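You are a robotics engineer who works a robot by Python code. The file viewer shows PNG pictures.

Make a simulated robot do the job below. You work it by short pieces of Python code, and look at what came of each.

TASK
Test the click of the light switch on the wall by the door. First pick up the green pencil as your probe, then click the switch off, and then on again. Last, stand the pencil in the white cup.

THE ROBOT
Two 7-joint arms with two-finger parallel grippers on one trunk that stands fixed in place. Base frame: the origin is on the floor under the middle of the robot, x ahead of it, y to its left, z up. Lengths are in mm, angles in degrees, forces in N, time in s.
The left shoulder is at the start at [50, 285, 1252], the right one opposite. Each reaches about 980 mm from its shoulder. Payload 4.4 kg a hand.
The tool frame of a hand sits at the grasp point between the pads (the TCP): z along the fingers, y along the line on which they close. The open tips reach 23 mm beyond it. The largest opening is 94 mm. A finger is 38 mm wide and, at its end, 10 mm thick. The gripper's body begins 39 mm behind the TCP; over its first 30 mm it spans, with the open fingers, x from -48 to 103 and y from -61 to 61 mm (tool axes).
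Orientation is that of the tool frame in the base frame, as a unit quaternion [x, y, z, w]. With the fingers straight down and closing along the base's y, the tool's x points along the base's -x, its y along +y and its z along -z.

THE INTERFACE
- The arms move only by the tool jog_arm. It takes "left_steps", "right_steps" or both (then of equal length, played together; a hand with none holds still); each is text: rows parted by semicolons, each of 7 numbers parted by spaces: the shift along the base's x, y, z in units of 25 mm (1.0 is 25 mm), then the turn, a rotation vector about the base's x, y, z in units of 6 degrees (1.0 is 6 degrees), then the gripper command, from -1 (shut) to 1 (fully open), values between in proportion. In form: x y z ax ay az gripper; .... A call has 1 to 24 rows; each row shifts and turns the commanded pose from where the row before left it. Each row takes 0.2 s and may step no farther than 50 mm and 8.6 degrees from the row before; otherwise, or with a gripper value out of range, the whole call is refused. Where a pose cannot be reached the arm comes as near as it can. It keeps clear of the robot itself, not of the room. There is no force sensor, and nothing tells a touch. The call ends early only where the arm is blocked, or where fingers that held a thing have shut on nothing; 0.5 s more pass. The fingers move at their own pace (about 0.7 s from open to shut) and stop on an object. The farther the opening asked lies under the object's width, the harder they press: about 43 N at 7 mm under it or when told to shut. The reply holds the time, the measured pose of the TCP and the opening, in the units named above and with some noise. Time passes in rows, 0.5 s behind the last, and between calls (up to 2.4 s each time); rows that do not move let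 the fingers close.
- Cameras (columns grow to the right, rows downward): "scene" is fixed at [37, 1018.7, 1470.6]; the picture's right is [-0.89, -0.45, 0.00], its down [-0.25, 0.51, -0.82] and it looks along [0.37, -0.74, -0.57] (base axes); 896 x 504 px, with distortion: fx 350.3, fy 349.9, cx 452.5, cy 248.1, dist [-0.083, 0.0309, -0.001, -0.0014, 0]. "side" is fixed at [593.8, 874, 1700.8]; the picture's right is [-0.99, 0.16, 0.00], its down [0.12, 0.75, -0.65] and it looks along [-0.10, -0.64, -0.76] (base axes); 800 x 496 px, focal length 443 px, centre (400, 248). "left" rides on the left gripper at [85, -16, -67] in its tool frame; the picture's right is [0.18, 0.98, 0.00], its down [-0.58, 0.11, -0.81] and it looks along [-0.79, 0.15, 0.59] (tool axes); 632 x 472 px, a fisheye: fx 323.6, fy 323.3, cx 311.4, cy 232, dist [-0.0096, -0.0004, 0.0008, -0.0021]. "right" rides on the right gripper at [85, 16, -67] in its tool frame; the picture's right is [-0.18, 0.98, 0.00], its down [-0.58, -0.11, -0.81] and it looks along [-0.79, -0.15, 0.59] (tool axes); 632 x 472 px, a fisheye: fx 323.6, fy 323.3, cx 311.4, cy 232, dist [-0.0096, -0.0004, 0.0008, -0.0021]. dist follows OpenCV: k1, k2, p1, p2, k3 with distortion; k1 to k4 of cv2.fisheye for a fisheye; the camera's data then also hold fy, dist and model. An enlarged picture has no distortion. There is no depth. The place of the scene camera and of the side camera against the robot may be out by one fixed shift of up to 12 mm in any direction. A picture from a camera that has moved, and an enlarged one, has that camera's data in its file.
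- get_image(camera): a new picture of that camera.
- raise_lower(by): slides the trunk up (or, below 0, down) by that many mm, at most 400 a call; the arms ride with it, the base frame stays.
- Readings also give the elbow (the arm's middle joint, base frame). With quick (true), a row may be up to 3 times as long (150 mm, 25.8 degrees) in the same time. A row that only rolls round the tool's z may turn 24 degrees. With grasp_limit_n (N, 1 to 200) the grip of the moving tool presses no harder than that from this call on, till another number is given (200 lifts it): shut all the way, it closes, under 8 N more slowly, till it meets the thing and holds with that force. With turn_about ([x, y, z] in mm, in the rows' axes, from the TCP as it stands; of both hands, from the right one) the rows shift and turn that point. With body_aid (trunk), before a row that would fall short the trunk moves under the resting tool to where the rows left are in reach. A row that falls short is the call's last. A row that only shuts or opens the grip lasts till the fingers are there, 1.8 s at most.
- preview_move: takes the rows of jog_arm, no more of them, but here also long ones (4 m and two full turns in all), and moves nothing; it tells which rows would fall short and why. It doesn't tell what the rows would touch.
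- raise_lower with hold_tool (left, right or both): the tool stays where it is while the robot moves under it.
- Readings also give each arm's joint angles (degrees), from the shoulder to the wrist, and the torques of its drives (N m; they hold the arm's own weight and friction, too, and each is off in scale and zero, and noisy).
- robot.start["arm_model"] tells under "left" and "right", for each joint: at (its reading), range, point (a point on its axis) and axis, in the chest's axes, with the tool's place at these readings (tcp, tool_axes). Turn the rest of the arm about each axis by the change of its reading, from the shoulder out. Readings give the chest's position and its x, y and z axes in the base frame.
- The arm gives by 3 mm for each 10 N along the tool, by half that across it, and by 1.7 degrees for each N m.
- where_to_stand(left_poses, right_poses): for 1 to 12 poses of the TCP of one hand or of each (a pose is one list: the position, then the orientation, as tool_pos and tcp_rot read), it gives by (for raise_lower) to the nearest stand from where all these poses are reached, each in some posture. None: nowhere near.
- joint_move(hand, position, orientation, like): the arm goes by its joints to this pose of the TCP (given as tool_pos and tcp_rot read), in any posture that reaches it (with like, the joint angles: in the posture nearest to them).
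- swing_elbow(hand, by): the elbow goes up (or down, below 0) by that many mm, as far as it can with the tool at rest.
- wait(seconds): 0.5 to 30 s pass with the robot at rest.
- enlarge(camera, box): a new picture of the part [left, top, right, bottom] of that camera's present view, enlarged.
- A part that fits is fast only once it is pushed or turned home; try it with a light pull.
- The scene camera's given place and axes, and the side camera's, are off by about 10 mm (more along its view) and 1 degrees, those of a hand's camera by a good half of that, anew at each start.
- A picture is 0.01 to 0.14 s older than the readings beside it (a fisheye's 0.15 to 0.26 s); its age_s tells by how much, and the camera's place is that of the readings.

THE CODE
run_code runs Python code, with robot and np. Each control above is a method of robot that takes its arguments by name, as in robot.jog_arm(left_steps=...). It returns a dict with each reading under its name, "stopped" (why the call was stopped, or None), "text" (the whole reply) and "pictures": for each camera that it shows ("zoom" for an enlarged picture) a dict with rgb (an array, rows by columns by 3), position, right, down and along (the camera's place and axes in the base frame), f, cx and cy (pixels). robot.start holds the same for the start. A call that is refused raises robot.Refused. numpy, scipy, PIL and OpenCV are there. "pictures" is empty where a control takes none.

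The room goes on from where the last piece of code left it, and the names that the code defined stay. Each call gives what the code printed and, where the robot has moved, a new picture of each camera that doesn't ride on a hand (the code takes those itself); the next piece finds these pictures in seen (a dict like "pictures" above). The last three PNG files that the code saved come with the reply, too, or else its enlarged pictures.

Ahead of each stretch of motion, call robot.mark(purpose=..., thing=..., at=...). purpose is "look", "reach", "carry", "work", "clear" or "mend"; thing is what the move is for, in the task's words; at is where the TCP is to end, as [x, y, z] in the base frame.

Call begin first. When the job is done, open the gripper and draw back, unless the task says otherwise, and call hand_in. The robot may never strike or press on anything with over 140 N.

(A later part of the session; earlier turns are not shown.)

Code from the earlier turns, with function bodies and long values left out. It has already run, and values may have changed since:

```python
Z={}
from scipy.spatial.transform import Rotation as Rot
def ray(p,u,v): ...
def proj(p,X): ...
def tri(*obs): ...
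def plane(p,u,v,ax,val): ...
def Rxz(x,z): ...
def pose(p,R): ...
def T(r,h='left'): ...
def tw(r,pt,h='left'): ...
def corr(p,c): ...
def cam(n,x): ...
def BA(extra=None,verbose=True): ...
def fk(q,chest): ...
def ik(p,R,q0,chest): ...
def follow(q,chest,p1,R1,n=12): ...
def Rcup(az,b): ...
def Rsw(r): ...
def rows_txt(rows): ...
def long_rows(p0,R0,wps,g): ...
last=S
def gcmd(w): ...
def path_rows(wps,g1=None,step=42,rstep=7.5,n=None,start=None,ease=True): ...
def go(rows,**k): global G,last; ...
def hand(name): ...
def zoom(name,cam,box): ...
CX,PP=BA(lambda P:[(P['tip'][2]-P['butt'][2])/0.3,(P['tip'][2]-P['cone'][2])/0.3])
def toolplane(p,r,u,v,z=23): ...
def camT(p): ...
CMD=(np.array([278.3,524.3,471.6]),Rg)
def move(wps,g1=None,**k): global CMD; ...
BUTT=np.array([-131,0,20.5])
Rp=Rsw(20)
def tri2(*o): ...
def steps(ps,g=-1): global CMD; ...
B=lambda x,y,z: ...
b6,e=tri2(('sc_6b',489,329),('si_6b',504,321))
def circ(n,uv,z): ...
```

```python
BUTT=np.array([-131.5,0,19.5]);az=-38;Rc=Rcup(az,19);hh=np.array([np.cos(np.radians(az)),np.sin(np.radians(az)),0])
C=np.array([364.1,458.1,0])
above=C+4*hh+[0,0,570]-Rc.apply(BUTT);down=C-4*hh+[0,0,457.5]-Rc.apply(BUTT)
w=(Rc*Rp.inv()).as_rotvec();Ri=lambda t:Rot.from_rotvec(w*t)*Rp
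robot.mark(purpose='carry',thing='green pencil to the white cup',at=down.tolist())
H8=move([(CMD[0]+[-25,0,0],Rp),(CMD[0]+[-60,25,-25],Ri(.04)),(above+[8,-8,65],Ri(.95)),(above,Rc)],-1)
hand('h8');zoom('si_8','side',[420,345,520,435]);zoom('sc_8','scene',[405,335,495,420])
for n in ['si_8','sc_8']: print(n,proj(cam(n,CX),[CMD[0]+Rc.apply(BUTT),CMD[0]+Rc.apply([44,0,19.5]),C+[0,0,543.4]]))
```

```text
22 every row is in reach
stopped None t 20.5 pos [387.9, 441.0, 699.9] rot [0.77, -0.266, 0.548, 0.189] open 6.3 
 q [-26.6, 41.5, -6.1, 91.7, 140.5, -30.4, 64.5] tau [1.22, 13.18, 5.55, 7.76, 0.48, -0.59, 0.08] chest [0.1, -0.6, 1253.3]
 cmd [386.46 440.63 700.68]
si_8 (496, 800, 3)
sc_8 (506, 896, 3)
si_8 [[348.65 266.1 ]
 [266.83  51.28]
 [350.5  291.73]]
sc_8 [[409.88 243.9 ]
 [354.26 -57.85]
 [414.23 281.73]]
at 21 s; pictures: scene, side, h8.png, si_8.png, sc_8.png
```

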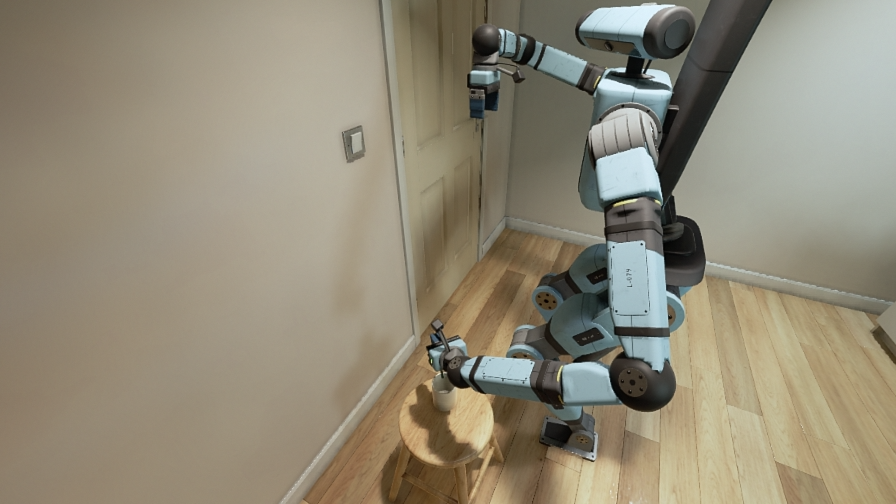

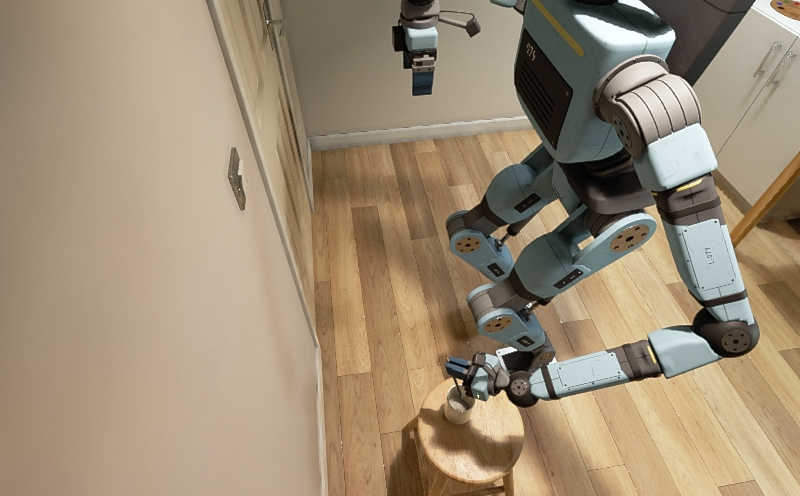

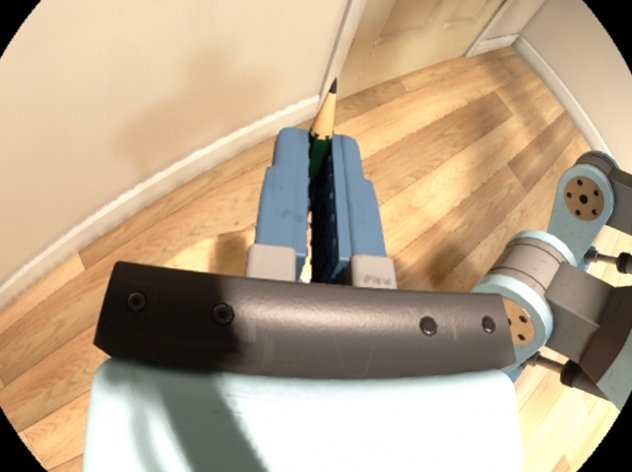

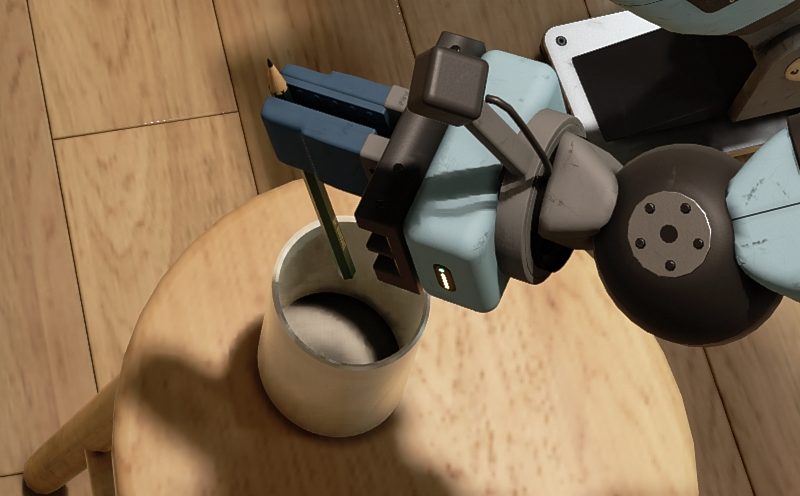

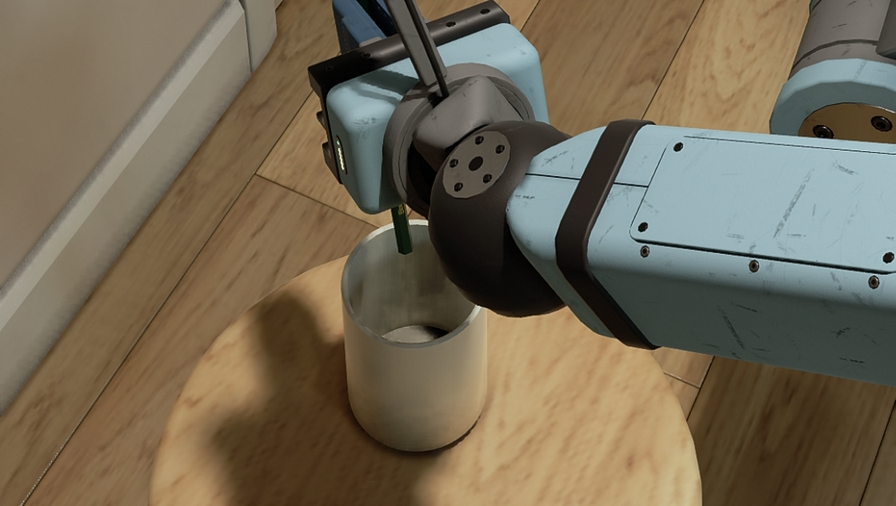

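```python
b8,e=tri2(('sc_8',405,251),('si_8',348,276));print(b8,e,CMD[0]+Rc.apply(BUTT),tw(H8,BUTT),camT(Z['h8'])[0])
for z in [565,568,571]: print(z,plane(cam('sc_8',CX),405,251,2,z),plane(cam('si_8',CX),348,276,2,z))
t=CMD[0]+Rc.apply([44,0,19.5]);print(t,plane(cam('si_8',CX),268,58,2,t[2]-1))
```

```text
[368.31 459.4  568.01] [0.1, 0.1] [367.25 455.64 570.  ] [368.52 456.27 569.27] [387.51 442.18 698.83]
565 [369.36 457.39 565.  ] [367.76 458.42 565.  ]
568 [368.28 459.25 568.  ] [368.37 459.53 568.  ]
571 [367.2  461.12 571.  ] [368.97 460.64 571.  ]
[412.28 420.46 735.94] [412.33 423.15 734.94]
at 21 s; pictures: none, as the robot has not moved
```

```python
d=C-4*hh+[0,0,456.3]-b8;p0=CMD[0].copy();print(d)
robot.mark(purpose='carry',thing='green pencil into the white cup',at=(p0+d).tolist())
H9=steps([p0+d*[a,a,b] for a,b in [(.3,.15),(.7,.42),(1,.68),(1,.86),(1,.96),(1,1)]])
hand('h9');zoom('si_9','side',[420,360,510,440]);zoom('sc_9','scene',[405,350,495,425])
print(proj(cam('si_9',CX),b8+d))
```

```text
[  -7.36    1.16 -111.71]
stopped None t 22.2 pos [380.9, 441.4, 587.9] rot [0.771, -0.266, 0.548, 0.188] open 6.3 
 q [-17.8, 31.0, -7.6, 70.3, 139.7, -41.7, 53.2] tau [2.47, 11.75, 4.27, 7.48, 0.54, -0.57, 0.05] chest [-0.1, 0.5, 1252.3]
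 cmd [379.1  441.79 588.97]
si_9 (496, 800, 3)
sc_9 (506, 896, 3)
[[363.19 313.64]]
at 22 s; pictures: scene, side, h9.png, si_9.png, sc_9.png
```

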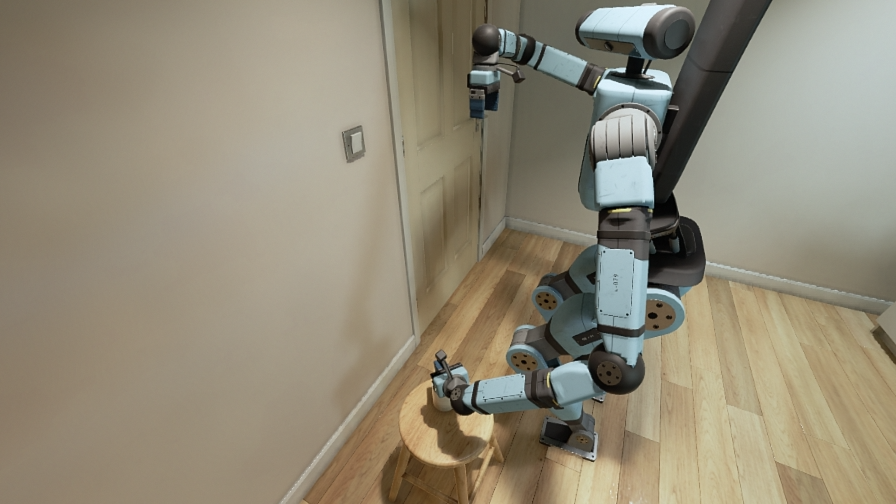

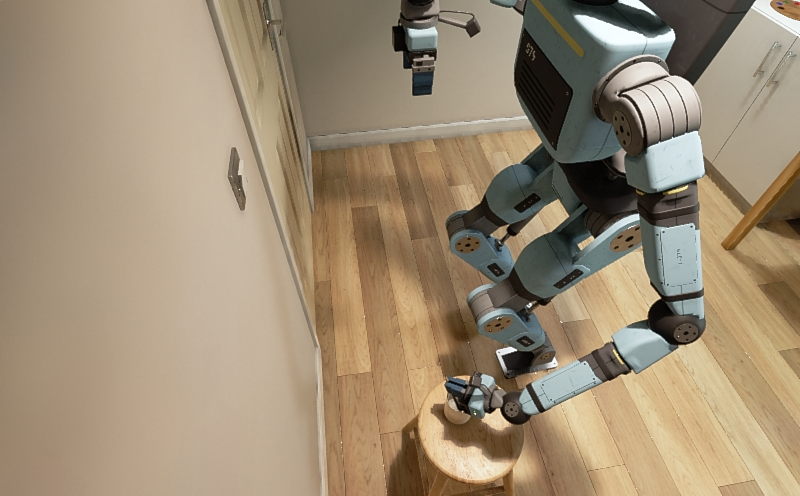

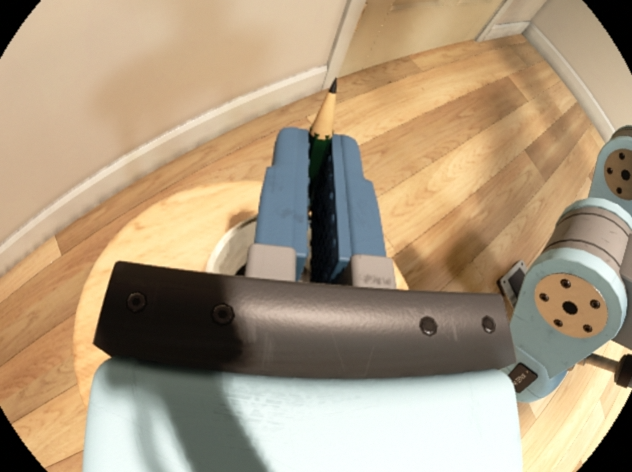

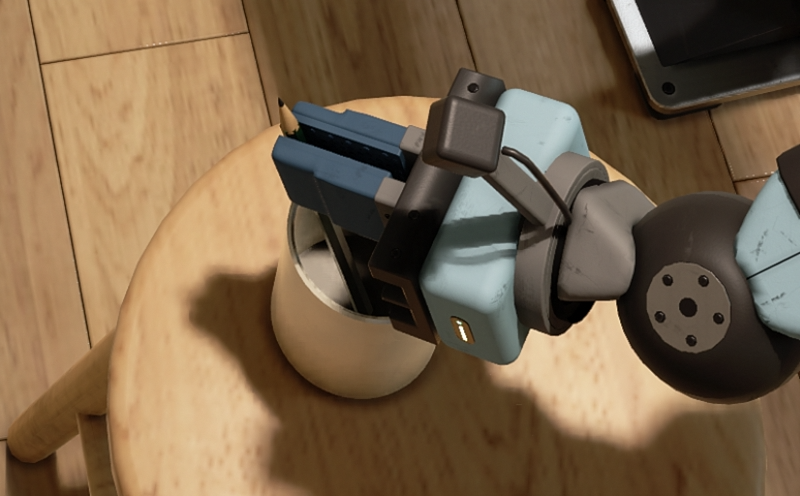

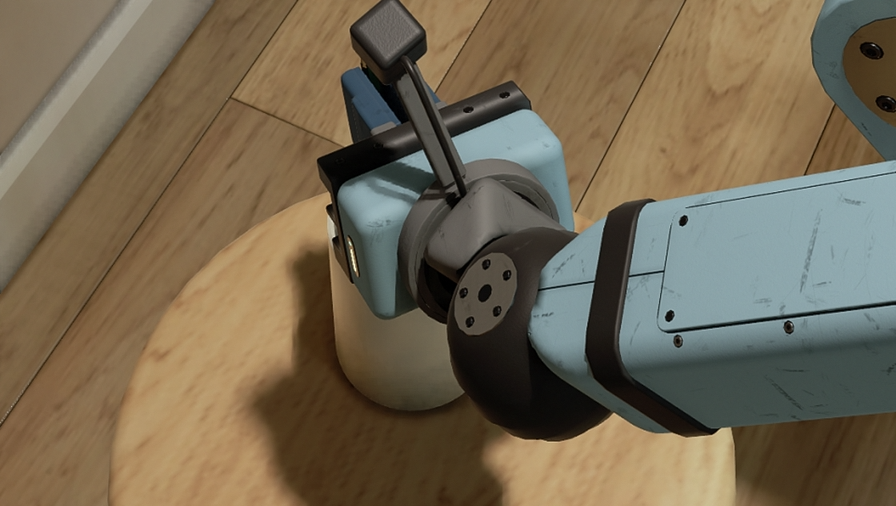

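```python
p0=CMD[0].copy();zt=Rc.apply([0,0,1]);end=p0-110*zt+[0,0,85]
robot.mark(purpose='clear',thing='green pencil in the white cup',at=end.tolist())
ps=[p0,p0-12*zt+[0,0,3],p0-40*zt+[0,0,14],p0-70*zt+[0,0,38],p0-97*zt+[0,0,67],end]
rows=[np.r_[0,0,0,0,0,0,gcmd(45)]]+[np.r_[(ps[i+1]-ps[i])/25,0,0,0,1] for i in range(5)]
print(robot.preview_move(left_steps=rows_txt(rows))['text'])
H10=go(rows);CMD=(end,Rc)
zoom('si_10','side',[410,370,530,490]);zoom('sc_10','scene',[390,345,510,455]);zoom('sc_sw2','scene',[314,110,394,175])
```

```text
every row is in reach
stopped None t 24.3 pos [299.2, 505.0, 710.3] rot [0.77, -0.266, 0.548, 0.188] open 94.2 
 q [-40.8, 39.5, 8.4, 92.8, 141.5, -41.1, 61.2] tau [-2.89, 11.54, 7.0, 6.66, 0.81, -0.64, 0.04] chest [0.0, 0.6, 1251.8]
si_10 (496, 800, 3)
sc_10 (506, 896, 3)
sc_sw2 (506, 896, 3)
at 24 s; pictures: scene, side, si_10.png, sc_10.png, sc_sw2.png
```

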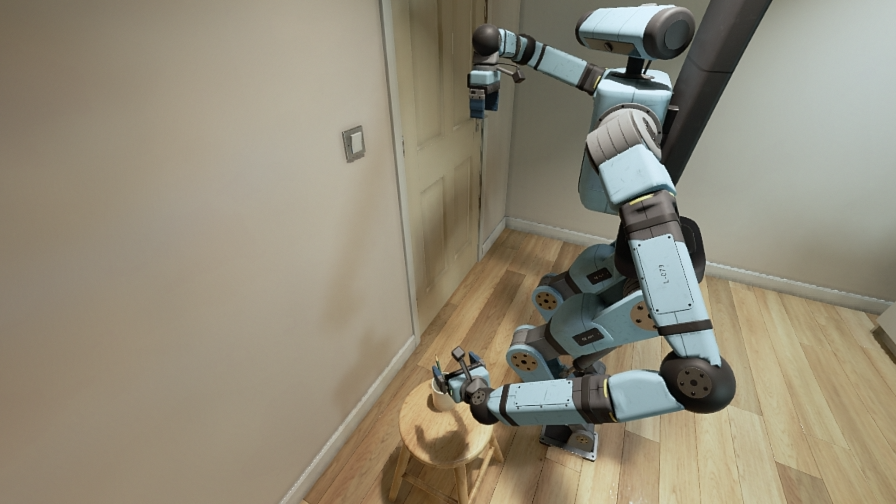

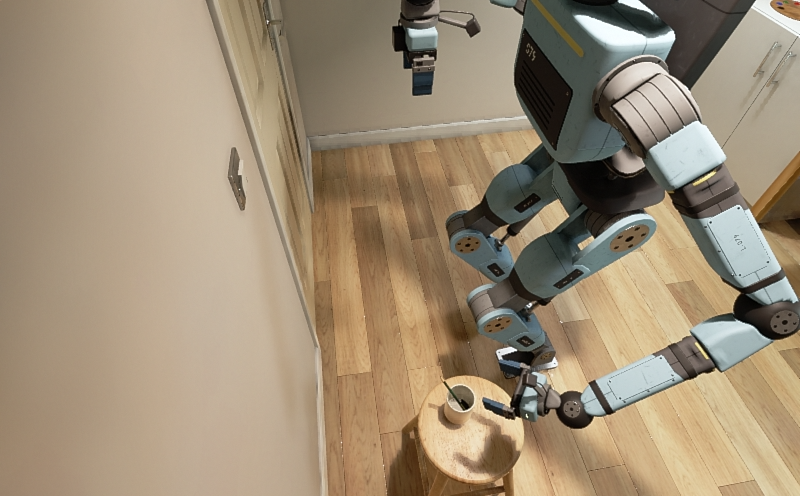

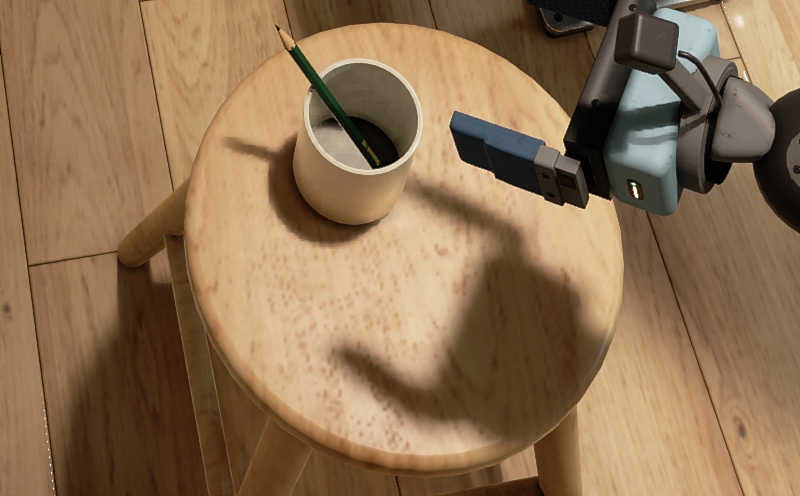

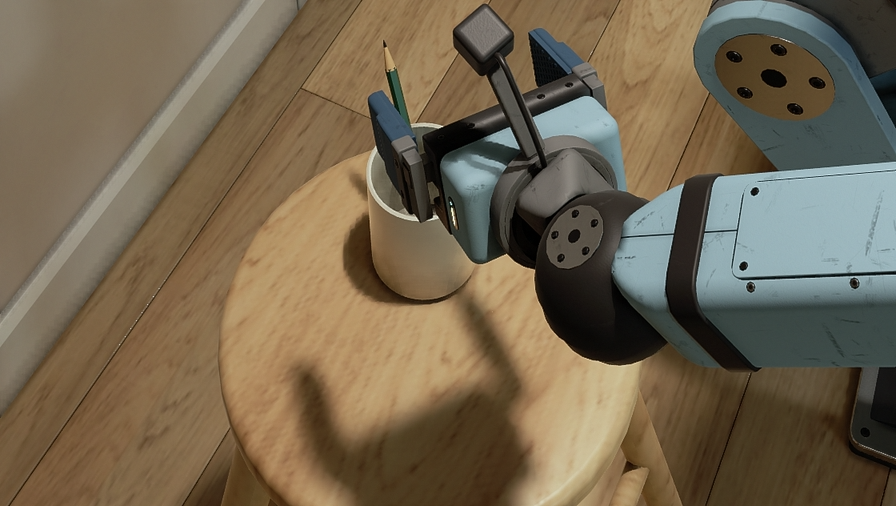

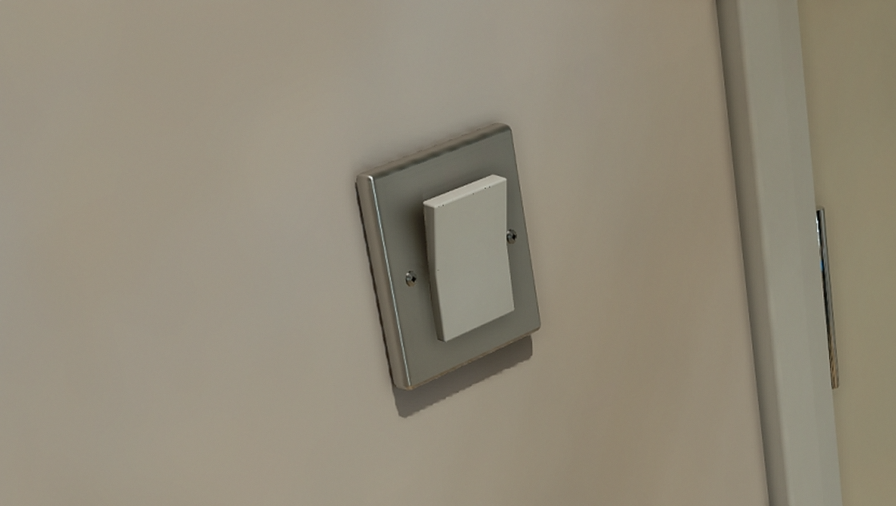

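Request:
hand_in()

```text
Handed in.
```

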